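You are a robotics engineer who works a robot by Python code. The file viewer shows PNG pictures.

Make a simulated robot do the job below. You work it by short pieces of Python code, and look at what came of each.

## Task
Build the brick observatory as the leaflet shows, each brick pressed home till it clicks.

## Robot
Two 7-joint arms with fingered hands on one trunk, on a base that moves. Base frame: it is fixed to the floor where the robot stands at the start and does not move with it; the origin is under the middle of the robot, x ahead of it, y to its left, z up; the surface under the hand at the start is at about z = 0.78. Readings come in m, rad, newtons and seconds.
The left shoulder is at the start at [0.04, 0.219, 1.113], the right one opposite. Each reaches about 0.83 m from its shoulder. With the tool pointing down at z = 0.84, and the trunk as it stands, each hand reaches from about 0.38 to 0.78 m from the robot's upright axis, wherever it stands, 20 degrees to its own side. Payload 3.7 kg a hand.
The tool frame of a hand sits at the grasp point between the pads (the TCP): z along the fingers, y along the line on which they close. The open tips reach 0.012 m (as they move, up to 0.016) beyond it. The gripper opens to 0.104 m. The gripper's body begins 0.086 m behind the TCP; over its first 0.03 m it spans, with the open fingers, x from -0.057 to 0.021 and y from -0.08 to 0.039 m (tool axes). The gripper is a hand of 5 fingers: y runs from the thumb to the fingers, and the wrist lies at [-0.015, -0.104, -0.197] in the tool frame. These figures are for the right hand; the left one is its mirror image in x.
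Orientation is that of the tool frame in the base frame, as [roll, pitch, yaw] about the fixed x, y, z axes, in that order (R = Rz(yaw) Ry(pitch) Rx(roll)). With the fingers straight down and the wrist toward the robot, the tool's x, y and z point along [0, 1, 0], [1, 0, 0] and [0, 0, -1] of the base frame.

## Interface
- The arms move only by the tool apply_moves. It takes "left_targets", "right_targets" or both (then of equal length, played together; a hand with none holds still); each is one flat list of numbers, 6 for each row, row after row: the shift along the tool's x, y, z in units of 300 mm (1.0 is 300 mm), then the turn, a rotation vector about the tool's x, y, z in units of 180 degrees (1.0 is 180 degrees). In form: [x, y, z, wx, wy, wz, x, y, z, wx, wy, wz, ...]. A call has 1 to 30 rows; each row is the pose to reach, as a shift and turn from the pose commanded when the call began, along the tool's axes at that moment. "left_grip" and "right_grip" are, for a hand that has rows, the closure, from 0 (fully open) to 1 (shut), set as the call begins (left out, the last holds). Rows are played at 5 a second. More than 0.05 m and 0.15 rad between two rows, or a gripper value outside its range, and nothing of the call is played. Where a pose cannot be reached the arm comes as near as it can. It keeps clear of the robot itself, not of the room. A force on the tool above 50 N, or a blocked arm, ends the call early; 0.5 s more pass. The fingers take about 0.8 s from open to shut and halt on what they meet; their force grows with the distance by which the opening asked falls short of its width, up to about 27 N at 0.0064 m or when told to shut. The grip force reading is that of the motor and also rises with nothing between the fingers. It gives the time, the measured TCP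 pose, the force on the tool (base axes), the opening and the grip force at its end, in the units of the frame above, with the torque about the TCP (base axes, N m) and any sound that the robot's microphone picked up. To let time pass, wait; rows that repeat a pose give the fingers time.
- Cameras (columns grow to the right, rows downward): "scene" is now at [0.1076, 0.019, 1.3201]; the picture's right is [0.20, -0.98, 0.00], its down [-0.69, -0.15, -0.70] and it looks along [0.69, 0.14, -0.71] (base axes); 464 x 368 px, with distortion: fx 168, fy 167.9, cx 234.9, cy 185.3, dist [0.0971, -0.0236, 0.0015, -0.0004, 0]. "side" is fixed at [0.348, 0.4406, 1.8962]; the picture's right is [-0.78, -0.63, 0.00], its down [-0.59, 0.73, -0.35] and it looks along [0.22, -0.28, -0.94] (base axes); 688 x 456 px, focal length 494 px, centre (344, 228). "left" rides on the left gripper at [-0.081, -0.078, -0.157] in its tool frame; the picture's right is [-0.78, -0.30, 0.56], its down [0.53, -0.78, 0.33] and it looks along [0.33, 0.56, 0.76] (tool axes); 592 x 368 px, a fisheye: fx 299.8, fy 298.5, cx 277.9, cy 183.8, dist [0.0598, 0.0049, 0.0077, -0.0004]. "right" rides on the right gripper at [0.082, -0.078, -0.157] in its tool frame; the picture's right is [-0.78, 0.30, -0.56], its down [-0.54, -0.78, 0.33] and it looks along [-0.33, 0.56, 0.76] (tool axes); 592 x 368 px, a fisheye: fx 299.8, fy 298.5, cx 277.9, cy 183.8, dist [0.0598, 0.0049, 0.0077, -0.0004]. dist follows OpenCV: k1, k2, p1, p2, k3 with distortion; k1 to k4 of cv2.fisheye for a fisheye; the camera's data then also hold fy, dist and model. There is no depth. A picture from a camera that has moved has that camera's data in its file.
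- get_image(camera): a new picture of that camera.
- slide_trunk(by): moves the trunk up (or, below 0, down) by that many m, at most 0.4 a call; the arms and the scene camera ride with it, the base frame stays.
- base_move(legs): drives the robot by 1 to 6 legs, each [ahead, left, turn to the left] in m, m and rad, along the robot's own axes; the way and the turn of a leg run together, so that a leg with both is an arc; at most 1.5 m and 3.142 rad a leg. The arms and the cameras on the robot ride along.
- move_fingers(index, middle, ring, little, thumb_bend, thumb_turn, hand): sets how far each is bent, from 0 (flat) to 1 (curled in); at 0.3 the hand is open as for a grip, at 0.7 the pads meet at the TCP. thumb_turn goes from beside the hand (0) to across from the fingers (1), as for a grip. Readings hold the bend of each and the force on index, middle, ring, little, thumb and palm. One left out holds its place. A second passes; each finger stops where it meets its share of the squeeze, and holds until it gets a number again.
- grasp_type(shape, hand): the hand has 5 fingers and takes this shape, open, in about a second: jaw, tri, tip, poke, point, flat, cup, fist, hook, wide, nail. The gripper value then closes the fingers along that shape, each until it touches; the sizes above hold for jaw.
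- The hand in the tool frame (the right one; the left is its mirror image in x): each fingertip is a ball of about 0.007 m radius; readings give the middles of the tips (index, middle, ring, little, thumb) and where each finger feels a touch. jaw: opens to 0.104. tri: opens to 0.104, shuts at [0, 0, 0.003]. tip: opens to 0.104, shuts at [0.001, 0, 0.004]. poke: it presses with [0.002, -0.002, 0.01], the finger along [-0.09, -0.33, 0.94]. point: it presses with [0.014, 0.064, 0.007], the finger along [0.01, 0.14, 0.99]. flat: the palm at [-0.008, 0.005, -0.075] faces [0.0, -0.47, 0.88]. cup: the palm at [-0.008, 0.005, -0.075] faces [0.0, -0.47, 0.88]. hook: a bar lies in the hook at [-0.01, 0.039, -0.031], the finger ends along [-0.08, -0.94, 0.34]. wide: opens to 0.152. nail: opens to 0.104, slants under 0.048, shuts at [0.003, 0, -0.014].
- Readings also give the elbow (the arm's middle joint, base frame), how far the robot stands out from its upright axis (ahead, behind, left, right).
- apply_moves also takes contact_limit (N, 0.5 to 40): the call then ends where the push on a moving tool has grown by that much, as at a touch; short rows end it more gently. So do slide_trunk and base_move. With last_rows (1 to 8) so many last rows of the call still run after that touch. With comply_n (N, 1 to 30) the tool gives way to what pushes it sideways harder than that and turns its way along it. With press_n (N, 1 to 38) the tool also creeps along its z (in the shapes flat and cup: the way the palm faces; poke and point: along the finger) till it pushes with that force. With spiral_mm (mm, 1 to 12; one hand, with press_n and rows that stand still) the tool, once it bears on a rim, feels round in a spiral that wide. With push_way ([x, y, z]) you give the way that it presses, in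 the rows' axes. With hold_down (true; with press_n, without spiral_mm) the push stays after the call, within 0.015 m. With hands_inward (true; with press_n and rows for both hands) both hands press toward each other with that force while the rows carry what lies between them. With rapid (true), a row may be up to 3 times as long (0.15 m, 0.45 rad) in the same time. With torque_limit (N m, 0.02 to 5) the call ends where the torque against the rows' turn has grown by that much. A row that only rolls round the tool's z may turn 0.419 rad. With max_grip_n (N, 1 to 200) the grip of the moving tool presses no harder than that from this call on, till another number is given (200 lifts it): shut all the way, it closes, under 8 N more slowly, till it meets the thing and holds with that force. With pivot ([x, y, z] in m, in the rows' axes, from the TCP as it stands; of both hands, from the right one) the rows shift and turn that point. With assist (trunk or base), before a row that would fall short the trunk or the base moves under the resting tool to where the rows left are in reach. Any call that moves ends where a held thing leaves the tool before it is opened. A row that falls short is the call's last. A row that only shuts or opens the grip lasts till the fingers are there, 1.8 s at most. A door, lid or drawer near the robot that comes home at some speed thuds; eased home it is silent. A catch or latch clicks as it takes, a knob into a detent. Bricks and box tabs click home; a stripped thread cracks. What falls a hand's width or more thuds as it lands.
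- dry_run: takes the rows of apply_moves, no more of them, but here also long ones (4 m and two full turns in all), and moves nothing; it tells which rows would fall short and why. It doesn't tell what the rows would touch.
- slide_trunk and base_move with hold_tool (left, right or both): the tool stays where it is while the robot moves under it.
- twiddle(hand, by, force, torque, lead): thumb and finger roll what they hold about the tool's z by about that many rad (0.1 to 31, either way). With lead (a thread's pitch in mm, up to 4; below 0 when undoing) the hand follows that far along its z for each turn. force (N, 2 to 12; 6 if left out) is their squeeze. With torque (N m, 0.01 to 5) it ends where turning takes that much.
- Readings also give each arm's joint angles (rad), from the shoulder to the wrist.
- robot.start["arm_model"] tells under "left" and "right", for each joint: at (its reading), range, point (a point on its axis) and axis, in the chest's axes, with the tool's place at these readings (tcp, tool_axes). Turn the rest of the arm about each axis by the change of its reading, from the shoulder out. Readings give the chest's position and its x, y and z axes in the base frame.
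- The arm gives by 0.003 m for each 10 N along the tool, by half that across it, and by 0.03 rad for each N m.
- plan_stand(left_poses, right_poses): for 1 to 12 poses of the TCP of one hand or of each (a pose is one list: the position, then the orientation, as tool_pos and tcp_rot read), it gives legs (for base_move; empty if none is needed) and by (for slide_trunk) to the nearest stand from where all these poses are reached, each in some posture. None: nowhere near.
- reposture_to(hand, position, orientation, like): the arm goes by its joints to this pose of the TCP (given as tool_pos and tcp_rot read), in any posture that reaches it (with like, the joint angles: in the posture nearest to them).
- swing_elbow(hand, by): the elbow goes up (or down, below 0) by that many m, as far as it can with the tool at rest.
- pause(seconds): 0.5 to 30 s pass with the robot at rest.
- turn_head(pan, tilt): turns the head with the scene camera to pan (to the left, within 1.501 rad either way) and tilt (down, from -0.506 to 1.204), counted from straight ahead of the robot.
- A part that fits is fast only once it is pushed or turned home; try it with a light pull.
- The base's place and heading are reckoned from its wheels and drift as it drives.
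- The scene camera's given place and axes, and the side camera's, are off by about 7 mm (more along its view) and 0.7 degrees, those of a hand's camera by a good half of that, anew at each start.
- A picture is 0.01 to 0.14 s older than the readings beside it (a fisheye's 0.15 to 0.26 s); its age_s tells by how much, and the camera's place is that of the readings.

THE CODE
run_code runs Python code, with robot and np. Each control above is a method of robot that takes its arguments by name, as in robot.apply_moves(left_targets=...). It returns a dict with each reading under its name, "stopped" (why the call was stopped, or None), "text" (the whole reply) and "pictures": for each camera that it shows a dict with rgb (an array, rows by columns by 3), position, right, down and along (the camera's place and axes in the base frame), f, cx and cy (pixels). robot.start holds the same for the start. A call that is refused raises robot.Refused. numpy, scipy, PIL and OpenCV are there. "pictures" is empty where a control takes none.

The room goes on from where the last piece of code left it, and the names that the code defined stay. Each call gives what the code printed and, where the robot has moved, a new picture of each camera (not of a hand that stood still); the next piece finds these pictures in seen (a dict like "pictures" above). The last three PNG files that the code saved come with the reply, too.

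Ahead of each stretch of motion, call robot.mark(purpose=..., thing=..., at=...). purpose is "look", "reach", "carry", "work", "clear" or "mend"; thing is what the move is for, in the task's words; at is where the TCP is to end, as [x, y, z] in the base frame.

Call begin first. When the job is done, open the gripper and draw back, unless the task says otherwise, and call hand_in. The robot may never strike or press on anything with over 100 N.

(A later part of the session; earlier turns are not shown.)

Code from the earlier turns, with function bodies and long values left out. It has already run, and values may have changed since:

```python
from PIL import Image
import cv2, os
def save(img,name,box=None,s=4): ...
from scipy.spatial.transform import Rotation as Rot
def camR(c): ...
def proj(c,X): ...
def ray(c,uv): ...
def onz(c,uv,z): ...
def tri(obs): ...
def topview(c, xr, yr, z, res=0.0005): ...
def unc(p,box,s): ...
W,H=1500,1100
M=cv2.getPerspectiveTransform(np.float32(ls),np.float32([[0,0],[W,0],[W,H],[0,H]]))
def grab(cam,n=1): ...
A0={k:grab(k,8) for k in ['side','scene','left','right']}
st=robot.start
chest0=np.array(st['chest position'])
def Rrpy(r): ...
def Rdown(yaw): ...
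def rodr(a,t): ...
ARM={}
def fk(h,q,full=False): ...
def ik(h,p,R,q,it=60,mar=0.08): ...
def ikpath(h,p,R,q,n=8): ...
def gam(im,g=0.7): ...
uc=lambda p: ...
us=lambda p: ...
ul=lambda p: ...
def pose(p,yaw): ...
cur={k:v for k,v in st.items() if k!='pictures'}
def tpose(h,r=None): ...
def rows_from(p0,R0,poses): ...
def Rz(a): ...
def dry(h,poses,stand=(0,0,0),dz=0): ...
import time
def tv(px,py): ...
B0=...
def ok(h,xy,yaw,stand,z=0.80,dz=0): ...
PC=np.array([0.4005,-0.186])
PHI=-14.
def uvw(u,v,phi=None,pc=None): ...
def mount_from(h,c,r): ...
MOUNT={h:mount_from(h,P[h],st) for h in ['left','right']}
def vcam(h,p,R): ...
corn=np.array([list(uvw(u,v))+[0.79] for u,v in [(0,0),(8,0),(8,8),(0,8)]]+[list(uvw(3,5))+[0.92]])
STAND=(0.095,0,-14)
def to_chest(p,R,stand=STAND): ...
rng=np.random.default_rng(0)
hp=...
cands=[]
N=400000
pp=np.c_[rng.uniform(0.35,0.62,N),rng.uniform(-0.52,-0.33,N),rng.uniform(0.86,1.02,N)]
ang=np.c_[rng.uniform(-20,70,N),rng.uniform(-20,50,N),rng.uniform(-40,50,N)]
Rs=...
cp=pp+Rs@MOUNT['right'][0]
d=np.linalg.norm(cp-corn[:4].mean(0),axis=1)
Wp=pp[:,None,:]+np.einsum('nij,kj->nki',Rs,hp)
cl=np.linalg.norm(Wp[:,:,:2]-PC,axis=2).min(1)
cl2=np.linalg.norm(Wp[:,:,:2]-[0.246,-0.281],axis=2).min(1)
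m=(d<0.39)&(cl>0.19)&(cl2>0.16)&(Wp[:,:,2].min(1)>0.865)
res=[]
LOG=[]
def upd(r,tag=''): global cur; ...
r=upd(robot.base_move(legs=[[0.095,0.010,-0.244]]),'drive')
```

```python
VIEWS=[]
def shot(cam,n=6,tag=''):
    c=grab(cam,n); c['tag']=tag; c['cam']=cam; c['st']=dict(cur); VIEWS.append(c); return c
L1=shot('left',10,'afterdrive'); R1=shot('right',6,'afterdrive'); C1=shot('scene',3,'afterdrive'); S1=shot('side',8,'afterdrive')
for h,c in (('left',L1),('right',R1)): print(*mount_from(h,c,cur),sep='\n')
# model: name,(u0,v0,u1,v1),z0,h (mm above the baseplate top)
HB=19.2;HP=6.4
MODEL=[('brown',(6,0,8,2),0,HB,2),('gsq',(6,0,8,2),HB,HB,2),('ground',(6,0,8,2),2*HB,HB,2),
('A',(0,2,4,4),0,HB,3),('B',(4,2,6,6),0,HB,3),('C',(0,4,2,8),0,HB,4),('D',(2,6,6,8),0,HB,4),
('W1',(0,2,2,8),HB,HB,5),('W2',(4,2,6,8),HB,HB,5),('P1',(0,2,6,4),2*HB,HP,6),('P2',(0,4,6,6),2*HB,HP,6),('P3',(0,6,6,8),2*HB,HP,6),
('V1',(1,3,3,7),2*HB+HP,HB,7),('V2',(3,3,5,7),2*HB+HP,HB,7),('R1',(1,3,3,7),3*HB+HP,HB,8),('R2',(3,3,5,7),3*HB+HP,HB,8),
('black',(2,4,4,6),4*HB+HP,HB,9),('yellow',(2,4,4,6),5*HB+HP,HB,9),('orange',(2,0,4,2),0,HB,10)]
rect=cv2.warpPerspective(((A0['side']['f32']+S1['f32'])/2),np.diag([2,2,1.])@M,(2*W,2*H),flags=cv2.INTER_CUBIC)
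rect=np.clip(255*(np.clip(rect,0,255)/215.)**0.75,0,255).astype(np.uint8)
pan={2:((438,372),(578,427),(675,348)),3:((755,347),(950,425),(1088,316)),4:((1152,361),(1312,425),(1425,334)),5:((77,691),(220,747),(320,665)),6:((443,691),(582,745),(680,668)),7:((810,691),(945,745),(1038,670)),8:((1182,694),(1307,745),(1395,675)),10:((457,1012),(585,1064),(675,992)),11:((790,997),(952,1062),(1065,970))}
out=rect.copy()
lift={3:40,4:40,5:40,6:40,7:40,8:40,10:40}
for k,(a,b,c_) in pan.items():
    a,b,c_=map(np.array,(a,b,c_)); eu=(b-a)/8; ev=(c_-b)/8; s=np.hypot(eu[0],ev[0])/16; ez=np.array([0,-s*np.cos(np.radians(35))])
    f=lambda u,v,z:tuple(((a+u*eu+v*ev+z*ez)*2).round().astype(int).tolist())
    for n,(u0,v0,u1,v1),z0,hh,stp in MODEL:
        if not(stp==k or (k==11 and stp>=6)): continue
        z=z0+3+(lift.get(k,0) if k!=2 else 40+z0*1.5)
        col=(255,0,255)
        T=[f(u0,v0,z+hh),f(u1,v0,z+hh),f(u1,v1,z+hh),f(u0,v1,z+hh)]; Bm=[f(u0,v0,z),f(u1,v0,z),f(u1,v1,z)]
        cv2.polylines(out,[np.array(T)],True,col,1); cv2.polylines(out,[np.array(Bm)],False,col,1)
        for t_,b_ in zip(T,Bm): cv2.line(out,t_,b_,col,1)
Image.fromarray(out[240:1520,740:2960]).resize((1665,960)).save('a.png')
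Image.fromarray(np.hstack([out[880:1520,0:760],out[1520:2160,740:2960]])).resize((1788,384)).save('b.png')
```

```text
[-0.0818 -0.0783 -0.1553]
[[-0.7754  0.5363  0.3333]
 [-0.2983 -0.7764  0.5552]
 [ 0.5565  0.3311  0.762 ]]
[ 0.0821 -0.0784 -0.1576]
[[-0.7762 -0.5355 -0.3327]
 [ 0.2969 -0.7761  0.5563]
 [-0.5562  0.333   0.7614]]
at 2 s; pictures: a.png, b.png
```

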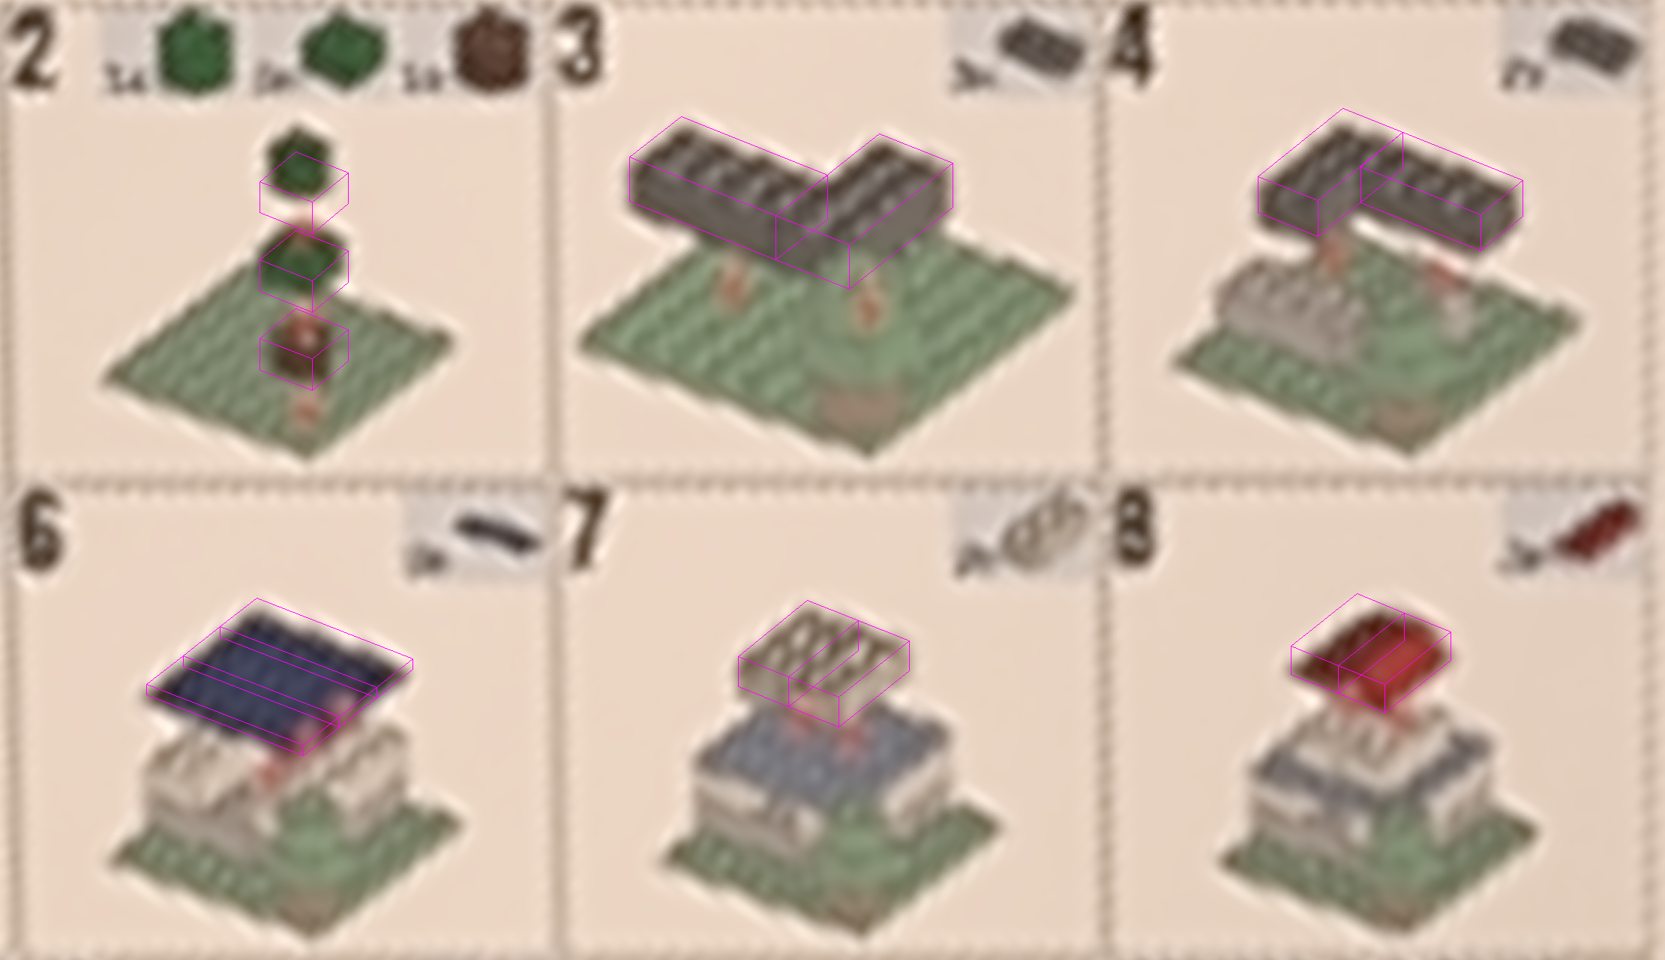

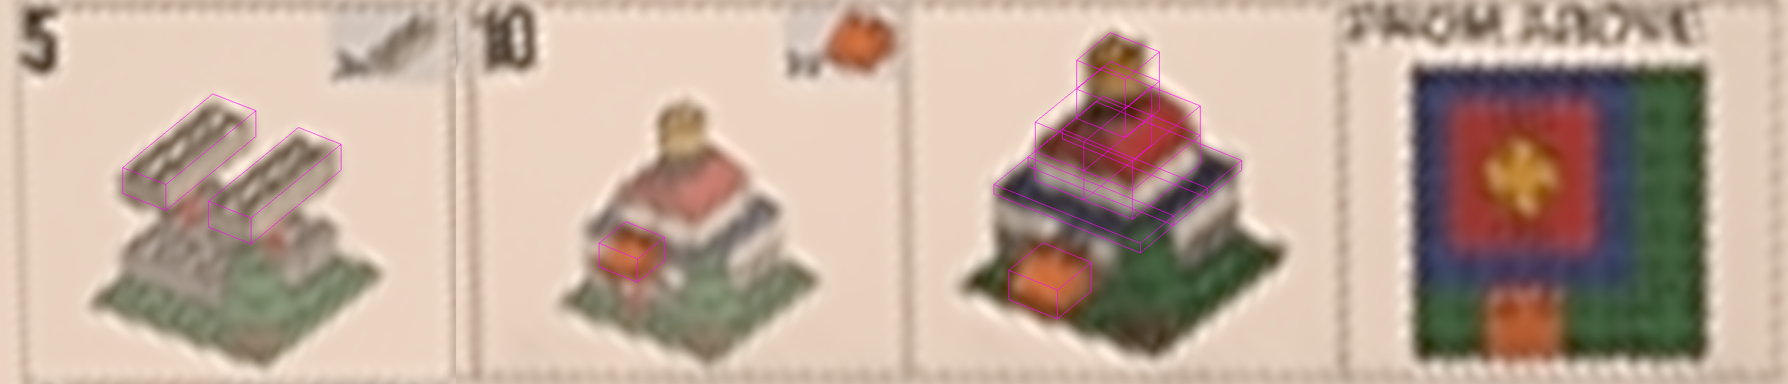

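```python
def rel(a,b):
    Ra,Rb=camR(a),camR(b); return Ra.T@(b['position']-a['position']), Rot.from_matrix(Ra.T@Rb).as_rotvec()
print(rel(A0['scene'],A0['left']),rel(C1,L1),rel(A0['scene'],A0['right']),rel(C1,R1),sep='\n')
save(L1['rgb'],'a.png',(270,75,500,345),5)
```

```text
(array([-0.1307, -0.073 ,  0.2854]), array([-0.1833, -0.1653,  0.7814]))
(array([-0.1291, -0.0719,  0.2845]), array([-0.1832, -0.1615,  0.7818]))
(array([ 0.118 , -0.1635,  0.3536]), array([-0.313 ,  0.4042, -0.4583]))
(array([ 0.1173, -0.1642,  0.3544]), array([-0.314 ,  0.402 , -0.4611]))
at 2 s; pictures: a.png
```

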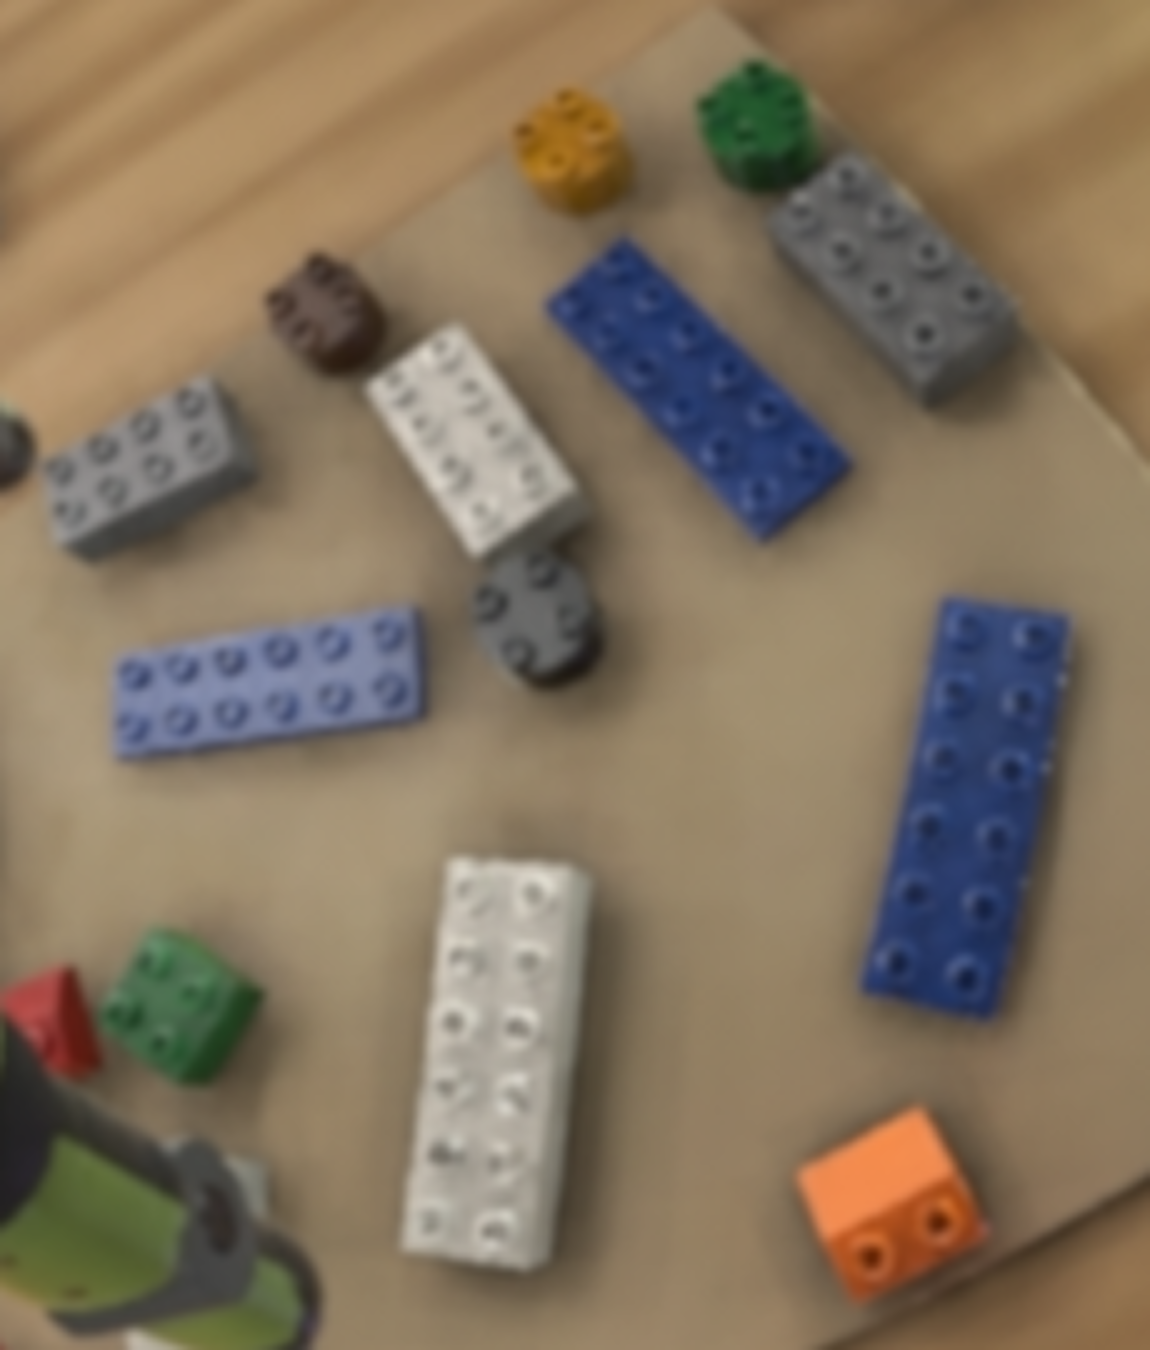

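```python
src=r'''
import numpy as np, cv2
from scipy.spatial.transform import Rotation as Rot
GEO=dict(p=0.016,hb=0.0192,hp=0.0064,sr=0.0047,sh=0.0044,hr=0.0030,gap=0.0001,lip=0.0034,hbase=0.0064)
SHAPE={'greyFL':('box',4,2,'hb'),'greyM':('box',4,2,'hb'),'greyL':('box',4,2,'hb'),'greyR':('box',4,2,'hb'),'w4N':('box',4,2,'hb'),'w4F':('box',4,2,'hb'),
'w6F':('box',6,2,'hb'),'w6N':('box',6,2,'hb'),'blue1':('box',6,2,'hp'),'blue2':('box',6,2,'hp'),'blue3':('box',6,2,'hp'),'gsq':('box',2,2,'hb'),
'red1':('slope',4,2,'hb'),'red2':('slope',4,2,'hb'),'orange':('slope',2,2,'hb'),'black':('round',2,2,'hb'),'brown':('round',2,2,'hb'),'yellow':('round',2,2,'hb'),'ground':('round',2,2,'hb'),'plate':('box',8,8,'hbase')}
NL=22
def sub(poly,n=4):
    poly=np.array(poly,float); nx=np.roll(poly,-1,0); t=np.arange(n)/n
    return (poly[:,None,:]*(1-t)[None,:,None]+nx[:,None,:]*t[None,:,None]).reshape(-1,3)
_gc={}
def geom(name):
    key=(SHAPE[name],tuple(GEO.values()))
    if key in _gc: return _gc[key]
    kind,nx,ny,hk=SHAPE[name]; G=GEO; h=G[hk]; a=nx*G['p']/2-G['gap']; b=ny*G['p']/2-G['gap']; F=[]
    # object frame: origin at the bottom's middle, x along the length, slope falls toward -y
    if kind=='box':
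        F=[([(-a,-b,h),(a,-b,h),(a,b,h),(-a,b,h)],(0,0,1),0),([(a,-b,0),(a,b,0),(a,b,h),(a,-b,h)],(1,0,0),1),([(-a,-b,0),(-a,b,0),(-a,b,h),(-a,-b,h)],(-1,0,0),2),
           ([(-a,b,0),(a,b,0),(a,b,h),(-a,b,h)],(0,1,0),3),([(-a,-b,0),(a,-b,0),(a,-b,h),(-a,-b,h)],(0,-1,0),4)]
    elif kind=='slope':
        l=G['lip']; n=np.array([0,-(h-l),b]); n/=np.linalg.norm(n)
        F=[([(-a,0,h),(a,0,h),(a,b,h),(-a,b,h)],(0,0,1),0),([(a,-b,0),(a,b,0),(a,b,h),(a,0,h),(a,-b,l)],(1,0,0),1),([(-a,-b,0),(-a,b,0),(-a,b,h),(-a,0,h),(-a,-b,l)],(-1,0,0),2),
           ([(-a,b,0),(a,b,0),(a,b,h),(-a,b,h)],(0,1,0),3),([(-a,-b,0),(a,-b,0),(a,-b,l),(-a,-b,l)],(0,-1,0),4),([(-a,-b,l),(a,-b,l),(a,0,h),(-a,0,h)],n,5)]
    if kind=='round':
        t=np.arange(33)*2*np.pi/32; cs=np.c_[a*np.cos(t),a*np.sin(t)]
        F=[(np.c_[cs[:-1],np.full(32,h)],np.array([0,0,1.]),0)]
        for i in range(32):
            m=(t[i]+t[i+1])/2
            F.append((np.array([[*cs[i],0],[*cs[i+1],0],[*cs[i+1],h],[*cs[i],h]]),np.array([np.cos(m),np.sin(m),0]),1+i//4))
    else: F=[(sub(p_),np.array(n,float),l) for p_,n,l in F]
    S=np.array([((i-(nx-1)/2)*G['p'],(j-(ny-1)/2)*G['p'],h) for i in range(nx) for j in range(ny) if not(kind=='slope' and j==0)])
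    t=np.arange(16)*2*np.pi/16; ring=np.c_[np.cos(t),np.sin(t),np.zeros(16)]
    SP=np.stack([S[:,None]+ring*G['sr'],S[:,None]+ring*G['sr']+[0,0,G['sh']],S[:,None]+ring*G['hr']+[0,0,G['sh']],S[:,None]+ring*G['hr']],1)
    _gc[key]=(F,S,SP,np.concatenate([f[0] for f in F]),np.cumsum([0]+[len(f[0]) for f in F])); return _gc[key]
def T_(p,R):
    T=np.eye(4); T[:3,:3]=R; T[:3,3]=p; return T
def Txyz(x,y,z,yaw): return T_([x,y,z],Rot.from_euler('z',yaw,degrees=True).as_matrix())
def Exp(d): return T_(d[:3],Rot.from_rotvec(d[3:6]).as_matrix())
def Log(T): return np.r_[T[:3,3],Rot.from_matrix(T[:3,:3]).as_rotvec()]
inv=np.linalg.inv
def app(T,X): return np.asarray(X)@T[:3,:3].T+T[:3,3]
def pcam(c,Y):
    sh=Y.shape[:-1]; Y=Y.reshape(-1,3); f=c['f']; fy=c.get('fy',f); m=c.get('model')
    if m=='fisheye':
        r=np.hypot(Y[:,0],Y[:,1])+1e-12; th=np.arctan2(r,Y[:,2]); k=c['dist']; t2=th*th
        td=th*(1+t2*(k[0]+t2*(k[1]+t2*(k[2]+t2*k[3])))); x=Y[:,0]/r*td; y=Y[:,1]/r*td
    else:
        x=Y[:,0]/Y[:,2]; y=Y[:,1]/Y[:,2]
        if m=='radial':
            k1,k2,p1,p2,k3=c['dist']; r2=x*x+y*y; g=1+k1*r2+k2*r2**2+k3*r2**3
            x,y=x*g+2*p1*x*y+p2*(r2+2*x*x), y*g+p1*(r2+2*y*y)+2*p2*x*y
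    return np.stack([f*x+c['cx'],fy*y+c['cy']],-1).reshape(sh+(2,))
def draw(lab,c,name,Tco,box,SS,base,studs=True,body=True):
    F,S,SP,allp,idx=geom(name); eye=inv(Tco)[:3,3]
    q=lambda X:np.round(((pcam(c,app(Tco,X))-box[:2]+0.5)*SS-0.5)*16).astype(np.int32)
    if body:
        U=q(allp)
        for k,(p_,n,l) in enumerate(F):
            if n@(eye-p_[0])>0: cv2.fillPoly(lab,[U[idx[k]:idx[k+1]]],base+l,8,4)
    if studs:
        U=q(SP); t=(np.arange(16)+0.5)*2*np.pi/16; nn=np.c_[np.cos(t),np.sin(t)]
        for s in np.argsort(-np.linalg.norm(S-eye,axis=1)):
            u=U[s]; vis=nn@(eye-S[s])[:2]>GEO['sr']
            for i in np.where(vis)[0]:
                j=(i+1)%16; cv2.fillConvexPoly(lab,np.array([u[0,i],u[0,j],u[1,j],u[1,i]]),int(base+9+i//2),8,4)
            cv2.fillConvexPoly(lab,u[1],base+17,8,4); cv2.fillConvexPoly(lab,u[2],base+18,8,4)
            ok,pg=cv2.intersectConvexConvex(u[2].astype(np.float32),u[3].astype(np.float32))
            if ok>0 and pg is not None and len(pg)>2: cv2.fillConvexPoly(lab,np.round(pg.reshape(-1,2)).astype(np.int32),base+19,8,4)
def order(objs):
    # painter's order: objs = [(name,Tco)]; lower things first, then far before near
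    out=[]
    for i,(n,T) in enumerate(objs):
        out.append(i)
    def before(i,j):
        (ni,Ti),(nj,Tj)=objs[i],objs[j]; Tij=inv(Ti)@Tj
        if Tij[2,3]>GEO[SHAPE[ni][3]]-0.002: return True
        if -Tij[2,3]>GEO[SHAPE[nj][3]]-0.002: return False
        for (na,Ta),(nb,Tb),val in (((ni,Ti),(nj,Tj),True),((nj,Tj),(ni,Ti),False)):
            Pb=app(inv(Ta)@Tb,geom(nb)[3]); e=inv(Ta)[:3,3]; hs=np.array(SHAPE[na][1:3])*GEO['p']/2-0.0015
            for ax in (0,1):
                for sg in (1,-1):
                    if (sg*Pb[:,ax]).min()>hs[ax]: return val if sg*e[ax]>hs[ax] else not val
        return np.linalg.norm(Ti[:3,3])>np.linalg.norm(Tj[:3,3])
    n=len(objs); Bf=np.zeros((n,n),bool)
    for i in range(n):
        for j in range(i+1,n):
            b=before(i,j); Bf[i,j]=b; Bf[j,i]=not b
    left=list(range(n)); res=[]
    while left:
        k=min(left,key=lambda j:Bf[left,j].sum()); res.append(k); left.remove(k)
    return res
def bbox(c,name,Tco,pad):
    F,S,SP,allp,idx=geom(name); U=pcam(c,app(Tco,np.r_[allp,SP[:,1].reshape(-1,3)]))
    return np.r_[np.floor(U.min(0))-pad,np.ceil(U.max(0))+pad+1].astype(int)
def lin(c,name,Tco,others=(),mask=None,sig=1.3,extra=0,SS=4,dof=None,want=False,geo=()):
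    """linearise the picture fit of one object; returns H,g over object-frame steps (x,y,z,rx,ry,rz)+geo"""
    Hh,Ww=c['rgb'].shape[:2]; pad=int(7+3*extra); box=bbox(c,name,Tco,pad)
    box=np.array([max(box[0],0),max(box[1],0),min(box[2],Ww),min(box[3],Hh)]); w,h=box[2]-box[0],box[3]-box[1]
    if w<12 or h<12 or Tco[2,3]<0.02: return None
    objs=[(name,Tco)]
    for n,T in others:
        if T[2,3]<0.02: continue
        b=bbox(c,n,T,0)
        if b[0]<box[2] and b[2]>box[0] and b[1]<box[3] and b[3]>box[1]: objs.append((n,T))
    od=order(objs); k0=od.index(0); K=1+NL*len(objs)
    back=np.zeros((h*SS,w*SS),np.int32); front=back.copy()
    for i in od[:k0]: draw(back,c,*objs[i],box,SS,1+NL*i)
    for i in od[k0+1:]: draw(front,c,*objs[i],box,SS,1+NL*i)
    fm=front>0
    def labels(T):
        lab=back.copy(); draw(lab,c,name,T,box,SS,1); lab[fm]=front[fm]; return lab
    s=float(np.hypot(sig,extra)); blur=lambda a:cv2.GaussianBlur(a,(0,0),s,borderType=cv2.BORDER_REPLICATE)
    lab=labels(Tco); pix=(np.arange(h*SS)[:,None]//SS)*w+(np.arange(w*SS)[None,:]//SS)
    cov=np.bincount((pix*K+lab).ravel(),minlength=h*w*K).reshape(h,w,K).astype(np.float32)/SS**2
    own=cov[...,1:1+NL].sum(-1); use=cv2.dilate((own>0.05).astype(np.uint8),cv2.getStructuringElement(cv2.MORPH_ELLIPSE,(2*int(3+1.5*extra)+1,)*2))>0
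    full=(own>0.5).sum()
    use[:2]=use[-2:]=False; use[:,:2]=use[:,-2:]=False
    if mask is not None:
        mk=mask[box[1]:box[3],box[0]:box[2]]
        if extra: mk=cv2.dilate(mk.astype(np.uint8),np.ones((2*int(extra)+1,)*2,np.uint8))>0
        use&=~mk
    if (use&(own>0.5)).sum()<40: return None
    img=c['f32'][box[1]:box[3],box[0]:box[2]]
    if extra: img=cv2.GaussianBlur(img,(0,0),extra,borderType=cv2.BORDER_REPLICATE)
    ks=[k for k in range(1,K) if cov[...,k].sum()>0.3]
    cb=np.stack([blur(np.ascontiguousarray(cov[...,k])) for k in [0]+ks],-1)
    yy,xx=np.mgrid[0:h,0:w]; X_=(xx/w-0.5).astype(np.float32); Y_=(yy/h-0.5).astype(np.float32)
    step=14; gx=np.arange(0,w+step,step); gy=np.arange(0,h+step,step)
    hx=np.maximum(0,1-np.abs(np.arange(w)[:,None]-gx)/step); hy=np.maximum(0,1-np.abs(np.arange(h)[:,None]-gy)/step)
    bg=(hy[:,None,:,None]*hx[None,:,None,:]).reshape(h,w,-1).astype(np.float32)
    bg=bg[...,(bg[use]*cb[use][:,:1]).sum(0)>0.05]
    big=[j for j,k in enumerate(ks) if cb[...,j+1][use].sum()>120]
    grads=np.stack([X_,Y_],-1)
    A=np.concatenate([cb[use][:,:1],cb[use][:,1:],bg[use]*cb[use][:,:1]]+[grads[use]*cb[use][:,j+1:j+2] for j in big],1).astype(np.float64)
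    I=img[use].astype(np.float64); mu=I.mean(0); I=I-mu; wt=np.ones(len(I)); reg=np.r_[np.full(1+len(ks),0.01),np.full(A.shape[1]-1-len(ks),0.05)]
    for it in range(4):
        Aw=A*wt[:,None]; N=Aw.T@A+np.diag(reg); col=np.linalg.solve(N,Aw.T@I); r=I-A@col
        e=np.linalg.norm(r,axis=1); sc=max(np.median(e)*2.5,5.0); wt=1/(1+(e/sc)**2)
    nk=len(ks); nb=bg.shape[-1]
    bgc=col[0]+bg@col[1+nk:1+nk+nb]
    lut=np.zeros((K,9),np.float32); lut[ks,:3]=col[1:1+nk]
    for m_,j in enumerate(big): lut[ks[j],3:]=col[1+nk+nb+2*m_:3+nk+nb+2*m_].ravel()
    for k in range(1,K):
        if k not in ks and (1+NL*((k-1)//NL)) in ks: lut[k]=lut[1+NL*((k-1)//NL)]
    lut=np.c_[lut,np.arange(K)==0].astype(np.float32)
    def synth(lb):
        z=lut[lb].reshape(h,SS,w,SS,10).sum((1,3))/SS**2; z=blur(z)
        return z[...,:3]+z[...,3:6]*X_[...,None]+z[...,6:9]*Y_[...,None]+z[...,9:]*bgc
    out=dict(n=int(use.sum()),rms=float(np.sqrt((wt*e**2).sum()/wt.sum())),cost=float(np.mean(np.log1p((e/8)**2))),vis=float((use&(own>0.5)).sum()/max(full,1)),box=box)
    if want: out['syn']=synth(lab)+mu; out['use']=use; out['img']=img
    if dof is not None and len(dof)+len(geo)==0: return out
    dist=np.linalg.norm(Tco[:3,3]); dt=0.5*s*dist/c['f']; rad=0.008*max(SHAPE[name][1:3]); J=[]
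    dof=list(range(6)) if dof is None else list(dof)
    for k in dof:
        d=np.zeros(6); d[k]=dt if k<3 else dt/rad
        J.append(((synth(labels(Tco@Exp(d)))-synth(labels(Tco@Exp(-d))))/(2*d[k]))[use])
    for gk in geo:
        v=GEO[gk]; GEO[gk]=v+dt/2; a_=synth(labels(Tco)); GEO[gk]=v-dt/2; b_=synth(labels(Tco)); GEO[gk]=v; J.append(((a_-b_)/dt)[use])
    J=np.stack(J,-1).astype(np.float64); nd=J.shape[-1]; J2=J.reshape(len(I),-1); Aw=A*wt[:,None]
    J=(J2-A@np.linalg.solve(Aw.T@A+np.diag(reg),Aw.T@J2)).reshape(J.shape)
    var=(out['rms']**2+4)*25*(s/1.3)**2
    Hs=np.einsum('n,nca,ncb->ab',wt,J,J)/var; gs=np.einsum('n,nca,nc->a',wt,J,r)/var
    ii=dof+[6+i for i in range(len(geo))]; n6=6+len(geo); H=np.zeros((n6,n6)); g=np.zeros(n6); H[np.ix_(ii,ii)]=Hs; g[ii]=gs
    out.update(H=H,g=g,T=Tco.copy()); return out
def fit(c,name,Tco,others=(),mask=None,dof=(0,1,5),sched=(3,3,1.5,1.5,0,0,0),prior=(0.005,0.005,0.005,0.1,0.1,0.2),sig=1.3):
    T=Tco.copy(); dof=list(dof); Pm=np.diag(1/np.array(prior)**2); o=None
    for ex in sched:
        o=lin(c,name,T,others,mask,sig=sig,extra=ex,SS=3 if ex else 4,dof=dof)
        if o is None: return T,None
        ix=np.ix_(dof,dof); d=np.zeros(6)
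        d[dof]=np.linalg.solve(o['H'][ix]+Pm[ix],(o['g']-Pm@Log(inv(Tco)@T))[dof]); T=T@Exp(d)
    o['sd']=np.sqrt(np.diag(np.linalg.inv(o['H'][ix]+Pm[ix]))); o['last']=d
    return T,o
def wire(im,c,name,Tco,box,s,col=(255,0,255),studs=True):
    F,S,SP,allp,idx=geom(name); eye=inv(Tco)[:3,3]
    q=lambda X:np.round(((pcam(c,app(Tco,X))-np.array(box[:2])+0.5)*s-0.5)*16).astype(np.int32)
    if Tco[2,3]<0.02: return
    for p_,n,l in F:
        if n@(eye-p_[0])>0:
            if SHAPE[name][0]=='round' and l>0: cv2.polylines(im,[q(p_[:2])],False,col,1,cv2.LINE_AA,4)
            else: cv2.polylines(im,[q(p_)],True,col,1,cv2.LINE_AA,4)
    if studs:
        for u in q(SP[:,1]): cv2.polylines(im,[u],True,col,1,cv2.LINE_AA,4)
'''
open('bf.py','w').write(src); exec(src)
def Tcam(c): return T_(c['position'],camR(c))
def crop(c,box,s,g=0.8):
    x0,y0,x1,y1=box
    return cv2.resize(gam(c['rgb'][y0:y1,x0:x1],g),None,fx=s,fy=s,interpolation=cv2.INTER_CUBIC)
def overlay(c,objs,box,s,name=None,g=0.8,studs=True):
    im=crop(c,box,s,g)
    for n,T in objs: wire(im,c,n,T,box,s,studs=studs)
    if name: Image.fromarray(im).save(name)
    return im
ZM=0.786
OBJ={k:Txyz(xy[0],xy[1],ZM,y) for k,(xy,y) in B0.items()}
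OBJ['orange']=Txyz(*B0['orange'][0],ZM,82)
OBJ['plate']=Txyz(*PC,0.784,PHI-90)
t=time.time()
S0=A0['side']; Ti=inv(Tcam(S0))
for k in OBJ:
    if k not in('plate',) and SHAPE[k][3]=='hb':
        T=OBJ[k].copy(); p=np.r_[T[:2,3],0.79]; d=p-S0['position']; T[:2,3]=(p+d*(0.796-0.79)/d[2])[:2]; OBJ[k]=T
    T,o=fit(S0,k,Ti@OBJ[k],[(n,Ti@OBJ[n]) for n in OBJ if n!=k],sig=0.6,sched=(1,1,0,0))
    OBJ[k]=inv(Ti)@T; print(k,OBJ[k][:3,3],np.degrees(Log(OBJ[k])[5]).round(1),round(o['rms'],1),o['sd'])
print(time.time()-t)
overlay(S0,[(n,Ti@OBJ[n]) for n in OBJ],(200,150,530,360),4,'a.png',studs=False);
```

```text
greyFL [0.7533 0.3588 0.786 ] -40.9 10.3 [0.0002 0.0002 0.0052]
w6F [0.7261 0.2985 0.786 ] -26.3 13.7 [0.0002 0.0001 0.0031]
greyM [0.7514 0.1695 0.786 ] 67.5 8.2 [0.0002 0.0002 0.0077]
greyL [0.6615 0.3935 0.786 ] -14.2 8.5 [0.0003 0.0003 0.0127]
red1 [0.6427 0.3175 0.786 ] 73.3 7.7 [0.0003 0.0002 0.0066]
red2 [0.5447 0.3772 0.786 ] 17.7 6.5 [0.0002 0.0002 0.0057]
gsq [0.6134 0.2589 0.786 ] 20.8 9.9 [0.0004 0.0003 0.023 ]
w4N [0.5504 0.2981 0.786 ] -34.6 14.4 [0.0002 0.0001 0.006 ]
w6N [0.5465 0.1967 0.786 ] -45.3 11.8 [0.0003 0.0001 0.0039]
blue1 [0.6722 0.186  0.786 ] 52.6 8.9 [0.0002 0.0001 0.0036]
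blue2 [0.645  0.0423 0.786 ] -5.9 8.7 [0.0002 0.0002 0.0041]
blue3 [0.516  0.0735 0.786 ] -56.4 8.9 [0.0002 0.0002 0.0039]
w4F [0.6747 0.095  0.786 ] -11.4 12.9 [0.0002 0.0002 0.0092]
black [0.6243 0.1173 0.786 ] 4.9 9.5 [0.0003 0.0003 0.0449]
brown [0.743 0.097 0.786] -6.3 9.8 [0.0003 0.0003 0.0283]
yellow [0.7199 0.0117 0.786 ] -6.7 9.5 [0.0004 0.0004 0.0401]
ground [ 0.6796 -0.0264  0.786 ] -9.1 9.9 [0.0003 0.0003 0.0341]
greyR [ 0.6206 -0.0121  0.786 ] -9.1 8.4 [0.0004 0.0004 0.0148]
orange [0.4609 0.1479 0.786 ] 76.8 10.4 [0.0003 0.0002 0.0197]
plate [ 0.4008 -0.185   0.784 ] -104.5 8.7 [0.0001 0.0001 0.0018]
5.6783692836761475
at 2 s; pictures: a.png
```

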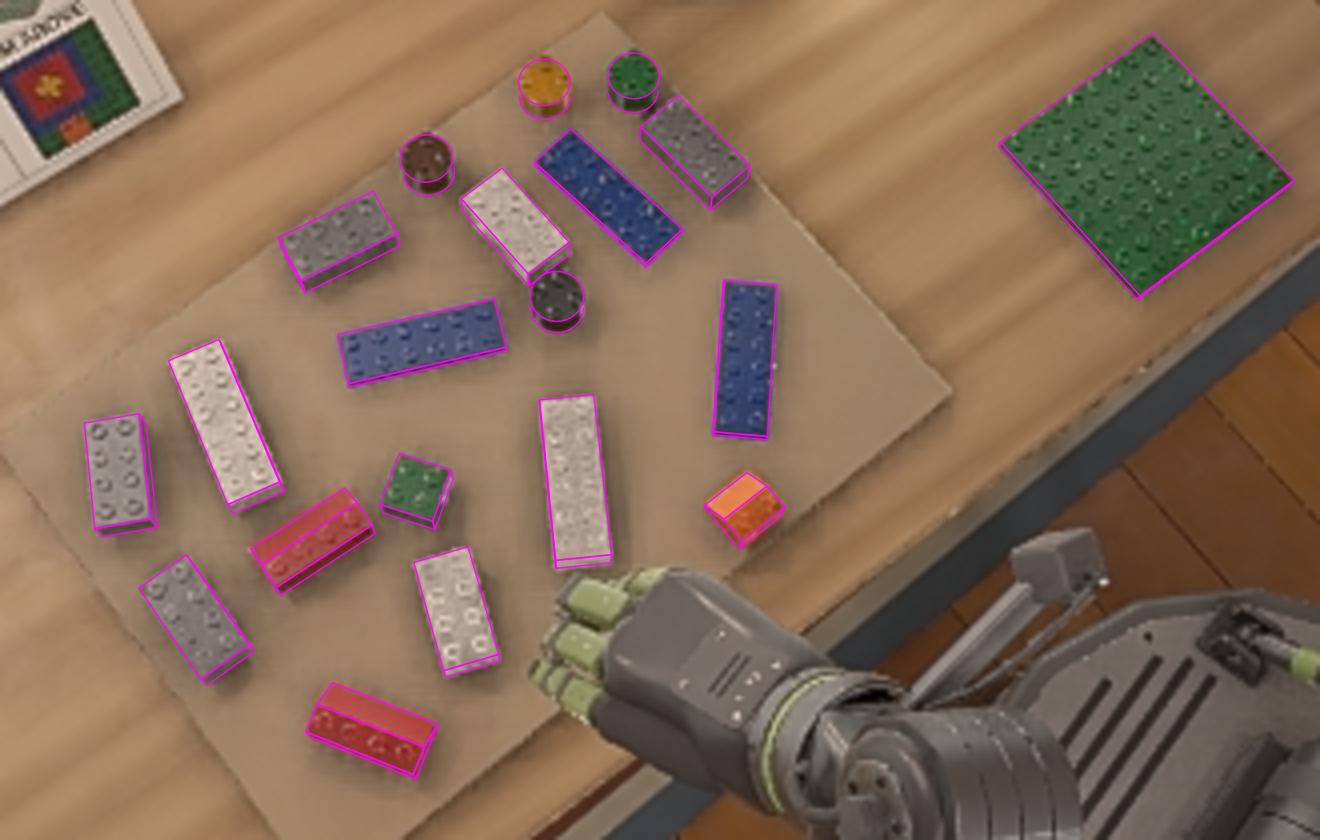

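```python
def allo(c,T=None): 
    Ti=inv(Tcam(c) if T is None else T); return [(n,Ti@OBJ[n]) for n in OBJ]
a=overlay(L1,allo(L1),(220,70,520,368),2,studs=False)
b=overlay(A0['left'],allo(A0['left']),(230,0,530,298),2,studs=False)
c_=overlay(A0['right'],allo(A0['right']),(0,0,230,298),2,studs=False)
Image.fromarray(np.hstack([a,b,c_])).save('a.png')
```

```text
at 2 s; pictures: a.png
```

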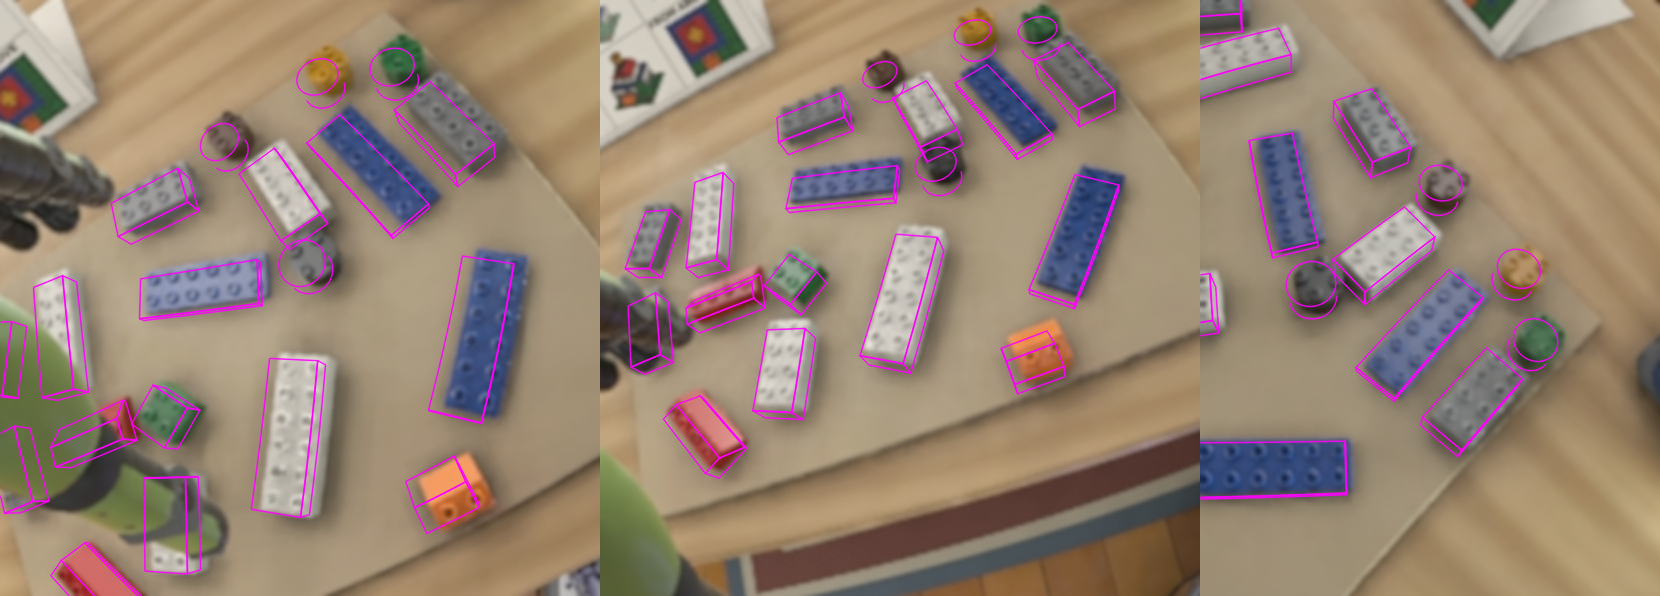

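```python
def Ttool(h,r=None): return T_(*tpose(h,r))
def avgT(Ts,w=None):
    w=np.ones(len(Ts)) if w is None else np.array(w,float); T0=Ts[0]
    return T0@Exp(np.average([Log(inv(T0)@T) for T in Ts],0,w))
MN={}
MN['left']=avgT([inv(Ttool('left',st))@Tcam(A0['left']),inv(Ttool('left',L1['st']))@Tcam(L1)])
MN['right']=avgT([inv(Ttool('right',st))@Tcam(A0['right']),inv(Ttool('right',R1['st']))@Tcam(R1)])
MN['left'][:3,3]=[-0.0813,-0.078,-0.1567]; MN['right'][:3,3]=[0.082,-0.0783,-0.157]
for k,v in A0.items(): v['cam']=k; v['st']={a:b for a,b in st.items() if a!='pictures'}; v['pre']=k!='side'; v['tag']='start'
def polymask(poly,flip=False):
    m=np.zeros((368,592),np.uint8); p=np.array(poly); 
    if flip: p=np.c_[556+8-p[:,0],p[:,1]]
    cv2.fillPoly(m,[p.astype(np.int32)],1); return cv2.dilate(m,np.ones((7,7),np.uint8))>0
OPENP=[(-60,240),(15,238),(160,122),(200,120),(262,142),(280,158),(272,178),(240,197),(205,200),(250,240),(275,280),(320,305),(338,330),(330,352),(290,345),(200,310),(140,368),(-60,368)]
A0['left']['mask']=L1['mask']=polymask(OPENP); A0['right']['mask']=R1['mask']=polymask(OPENP,True)
m=np.zeros((456,688),bool); m[290:,330:]=True; A0['side']['mask']=m
m=np.zeros((368,464),bool); m[100:198,120:182]=True; C1['mask']=m
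m=np.zeros((368,464),bool); m[100:198,100:178]=True; A0['scene']['mask']=m
SIG={'left':1.3,'right':1.3,'side':0.6,'scene':0.6}
# state of the adjustment
X={'m_left':np.zeros(6),'m_right':np.zeros(6),'m_side':np.zeros(6),'m_scene':np.zeros(6),'pre':np.zeros(3),'z':np.array([0.786,0.784])}
PRI={'m_left':[.004]*3+[.007]*3,'m_right':[.004]*3+[.007]*3,'m_side':[.007,.007,.012]+[.012]*3,'m_scene':[.007,.007,.012]+[.012]*3,'pre':[.004,.004,.008],'z':[.02,.02]}
for k in OBJ: X['o_'+k]=np.r_[OBJ[k][:2,3],Log(OBJ[k])[5]]; PRI['o_'+k]=[.05,.05,.5]
X0={k:v.copy() for k,v in X.items()}
def base_T(c):
    cam=c['cam']
    if cam in MN: return avgT([Ttool(cam,c['st']),Tcam(c)@inv(MN[cam])])
    return Tcam(c)
def addview(c):
    c['id']=sum(k.startswith('v_') for k in X); k='v_%d'%c['id']; X[k]=np.zeros(6); X0[k]=np.zeros(6)
    PRI[k]=[.0004]*3+[.0013]*3 if c['cam']!='side' else [1e-5]*6
    c['Tb']=base_T(c); c.setdefault('objs',{n:ROLE[n] for n in ROLE}); c['obs']={}; BV.append(c); return c
ROLE={k:('o','o_'+k) for k in OBJ}; BV=[]
def view_tool(c,X): 
    T=c['Tb']@Exp(X['v_%d'%c['id']])
    if c.get('pre'): T=Txyz(X['pre'][0],X['pre'][1],0,np.degrees(X['pre'][2]))@T
    return T
def view_T(c,X):
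    T=view_tool(c,X); cam=c['cam']
    return (T@MN[cam] if cam in MN else T)@Exp(X['m_'+cam])
def obj_T(n,role,X,c=None):
    if role[0]=='o':
        x=X[role[1]]; return Txyz(x[0],x[1],X['z'][1 if n=='plate' else 0],np.degrees(x[2]))
    if role[0]=='b':   # built on the baseplate: key of the plate, (u,v,z above the plate's top, yaw)
        u,v,z,yaw=role[2]; return obj_T('plate',('o',role[1]),X)@Txyz((u-4)*GEO['p'],(v-4)*GEO['p'],GEO['hbase']+z,yaw)
    if role[0]=='h':   # in the left or right hand
        return (view_tool(c,X) if c['cam']==role[2] else Ttool(role[2],c['st']))@Exp(X[role[1]])
def view_objs(c,X):
    Ti=inv(view_T(c,X)); return [(n,Ti@obj_T(n,r_,X,c)) for n,r_ in c['objs'].items()]
def observe(c,extra=0,names=None,geo=(),minvis=0.35):
    ob=view_objs(c,X)
    if names is None: c['obs']={}
    for n,T in ob:
        if (names is not None and n not in names) or n in c.get('skip',()): continue
        if T[2,3]<0.05: continue
        sc=SIG[c['cam']]/1.3
        o=lin(c,n,T,[x for x in ob if x[0]!=n],c.get('mask'),sig=SIG[c['cam']],extra=extra*sc,SS=3 if extra else 4,geo=geo)
        if o is None or o['vis']<minvis: c['obs'].pop(n,None); continue
        w,V=np.linalg.eigh(o['H']); w=np.maximum(w,1e-3); o['L']=(V*np.sqrt(w)).T; o['b']=(V.T@o['g'])/np.sqrt(w); o['Ti']=inv(o['T']); o['geo']={g:GEO[g] for g in geo}
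        c['obs'][n]=o
def solve(views=None,keys=None,geo=(),iters=3,verbose=False,fs=2.5):
    views=BV if views is None else views
    if keys is None: keys=list(X)
    for g in geo: X['g_'+g]=np.array([GEO[g]]); X0['g_'+g]=X['g_'+g].copy(); PRI['g_'+g]=[0.001]
    keys=[k for k in keys if not k.startswith('g_')]+['g_'+g for g in geo]
    off=np.cumsum([0]+[len(X[k]) for k in keys]); idx={k:np.arange(off[i],off[i+1]) for i,k in enumerate(keys)}
    def res(c,n,o,Tv=None,To=None):
        d=Log(o['Ti']@inv(view_T(c,X) if Tv is None else Tv)@(obj_T(n,c['objs'][n],X,c) if To is None else To))
        d=np.r_[d,[(X['g_'+g][0] if g in geo else GEO[g])-v for g,v in o['geo'].items()]]
        return o['L']@d-o['b']
    for it in range(iters):
        N=np.zeros((off[-1],)*2); b=np.zeros(off[-1]); chi=[]
        for k in keys:
            w=1/np.array(PRI[k])**2; N[idx[k],idx[k]]+=w; b[idx[k]]+=w*(X0[k]-X[k])
        for c in views:
            vk=[k for k in ['v_%d'%c['id'],'m_'+c['cam']]+(['pre'] if c.get('pre') else []) if k in idx]
            Tv=view_T(c,X); Tvp=[]
            for k in vk:
                for j in range(len(X[k])):
                    X[k][j]+=1e-6; Tvp.append((k,j,view_T(c,X))); X[k][j]-=1e-6
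            for n,o in c['obs'].items():
                role=c['objs'][n]; To=obj_T(n,role,X,c); r0=res(c,n,o,Tv,To); J=[];ii=[]
                for k,j,Tp in Tvp:
                    X[k][j]+=1e-6; J.append((res(c,n,o,Tp,None if role[0]=='h' else To)-r0)/1e-6); X[k][j]-=1e-6; ii.append(idx[k][j])
                for k in [role[1],'z']+['g_'+g for g in geo]:
                    if k not in idx: continue
                    for j in range(len(X[k])):
                        X[k][j]+=1e-6; J.append((res(c,n,o,Tv)-r0)/1e-6); X[k][j]-=1e-6; ii.append(idx[k][j])
                if not J: continue
                J=np.array(J).T; e2=r0@r0/len(r0); w=1/(1+e2/fs**2) if it else 1/np.sqrt(1+e2/fs**2)
                N[np.ix_(ii,ii)]+=w*J.T@J; b[ii]-=w*J.T@r0; chi.append(np.sqrt(e2)); o['chi']=np.sqrt(e2)
        d=np.linalg.solve(N,b)
        for k in keys: X[k]+=d[idx[k]]
    for g in geo: GEO[g]=float(X['g_'+g][0])
    sd=np.sqrt(np.diag(np.linalg.inv(N))); SD.update({k:sd[idx[k]] for k in keys})
    if verbose: print('obs',len(chi),'chi med/max',np.median(chi).round(2),np.max(chi).round(2))
SD={}
for c in [A0['side'],A0['scene'],A0['left'],A0['right'],L1,R1,C1]: addview(c)
t=time.time()
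for ex in (4,4,2.5,1.5,0):
    for c in BV: observe(c,ex if c['cam']!='side' else 0)
    solve(verbose=True)
print(time.time()-t)
for k in ['m_left','m_right','m_side','m_scene','pre','z']: print(k,X[k],SD[k])
a=overlay(L1,view_objs(L1,X),(220,70,520,368),3,studs=False)
c_=overlay(A0['right'],view_objs(A0['right'],X),(0,0,230,298),3,studs=False)
Image.fromarray(np.hstack([a,c_])).save('a.png')
```

```text
obs 106 chi med/max 0.32 0.84
obs 106 chi med/max 0.34 0.92
obs 107 chi med/max 0.43 0.88
obs 107 chi med/max 0.5 1.05
obs 107 chi med/max 0.57 1.16
84.20429158210754
m_left [-0.0023  0.0026  0.0048  0.0031  0.0016  0.0011] [0.0025 0.0025 0.0026 0.0026 0.002  0.0032]
m_right [ 0.0024 -0.0004 -0.0016 -0.0048 -0.0023 -0.0054] [0.0025 0.0026 0.0026 0.003  0.0028 0.0033]
m_side [ 0.0048 -0.0001 -0.0022  0.0033 -0.0014  0.0045] [0.003  0.0028 0.0026 0.0012 0.0017 0.0038]
m_scene [ 0.0042  0.0011 -0.0049  0.0019  0.0005 -0.0024] [0.0027 0.0026 0.0026 0.0015 0.0031 0.003 ]
pre [-0.0015  0.0008 -0.0012] [0.0008 0.0011 0.0012]
z [0.7895 0.7847] [0.0026 0.0026]
at 2 s; pictures: a.png
```

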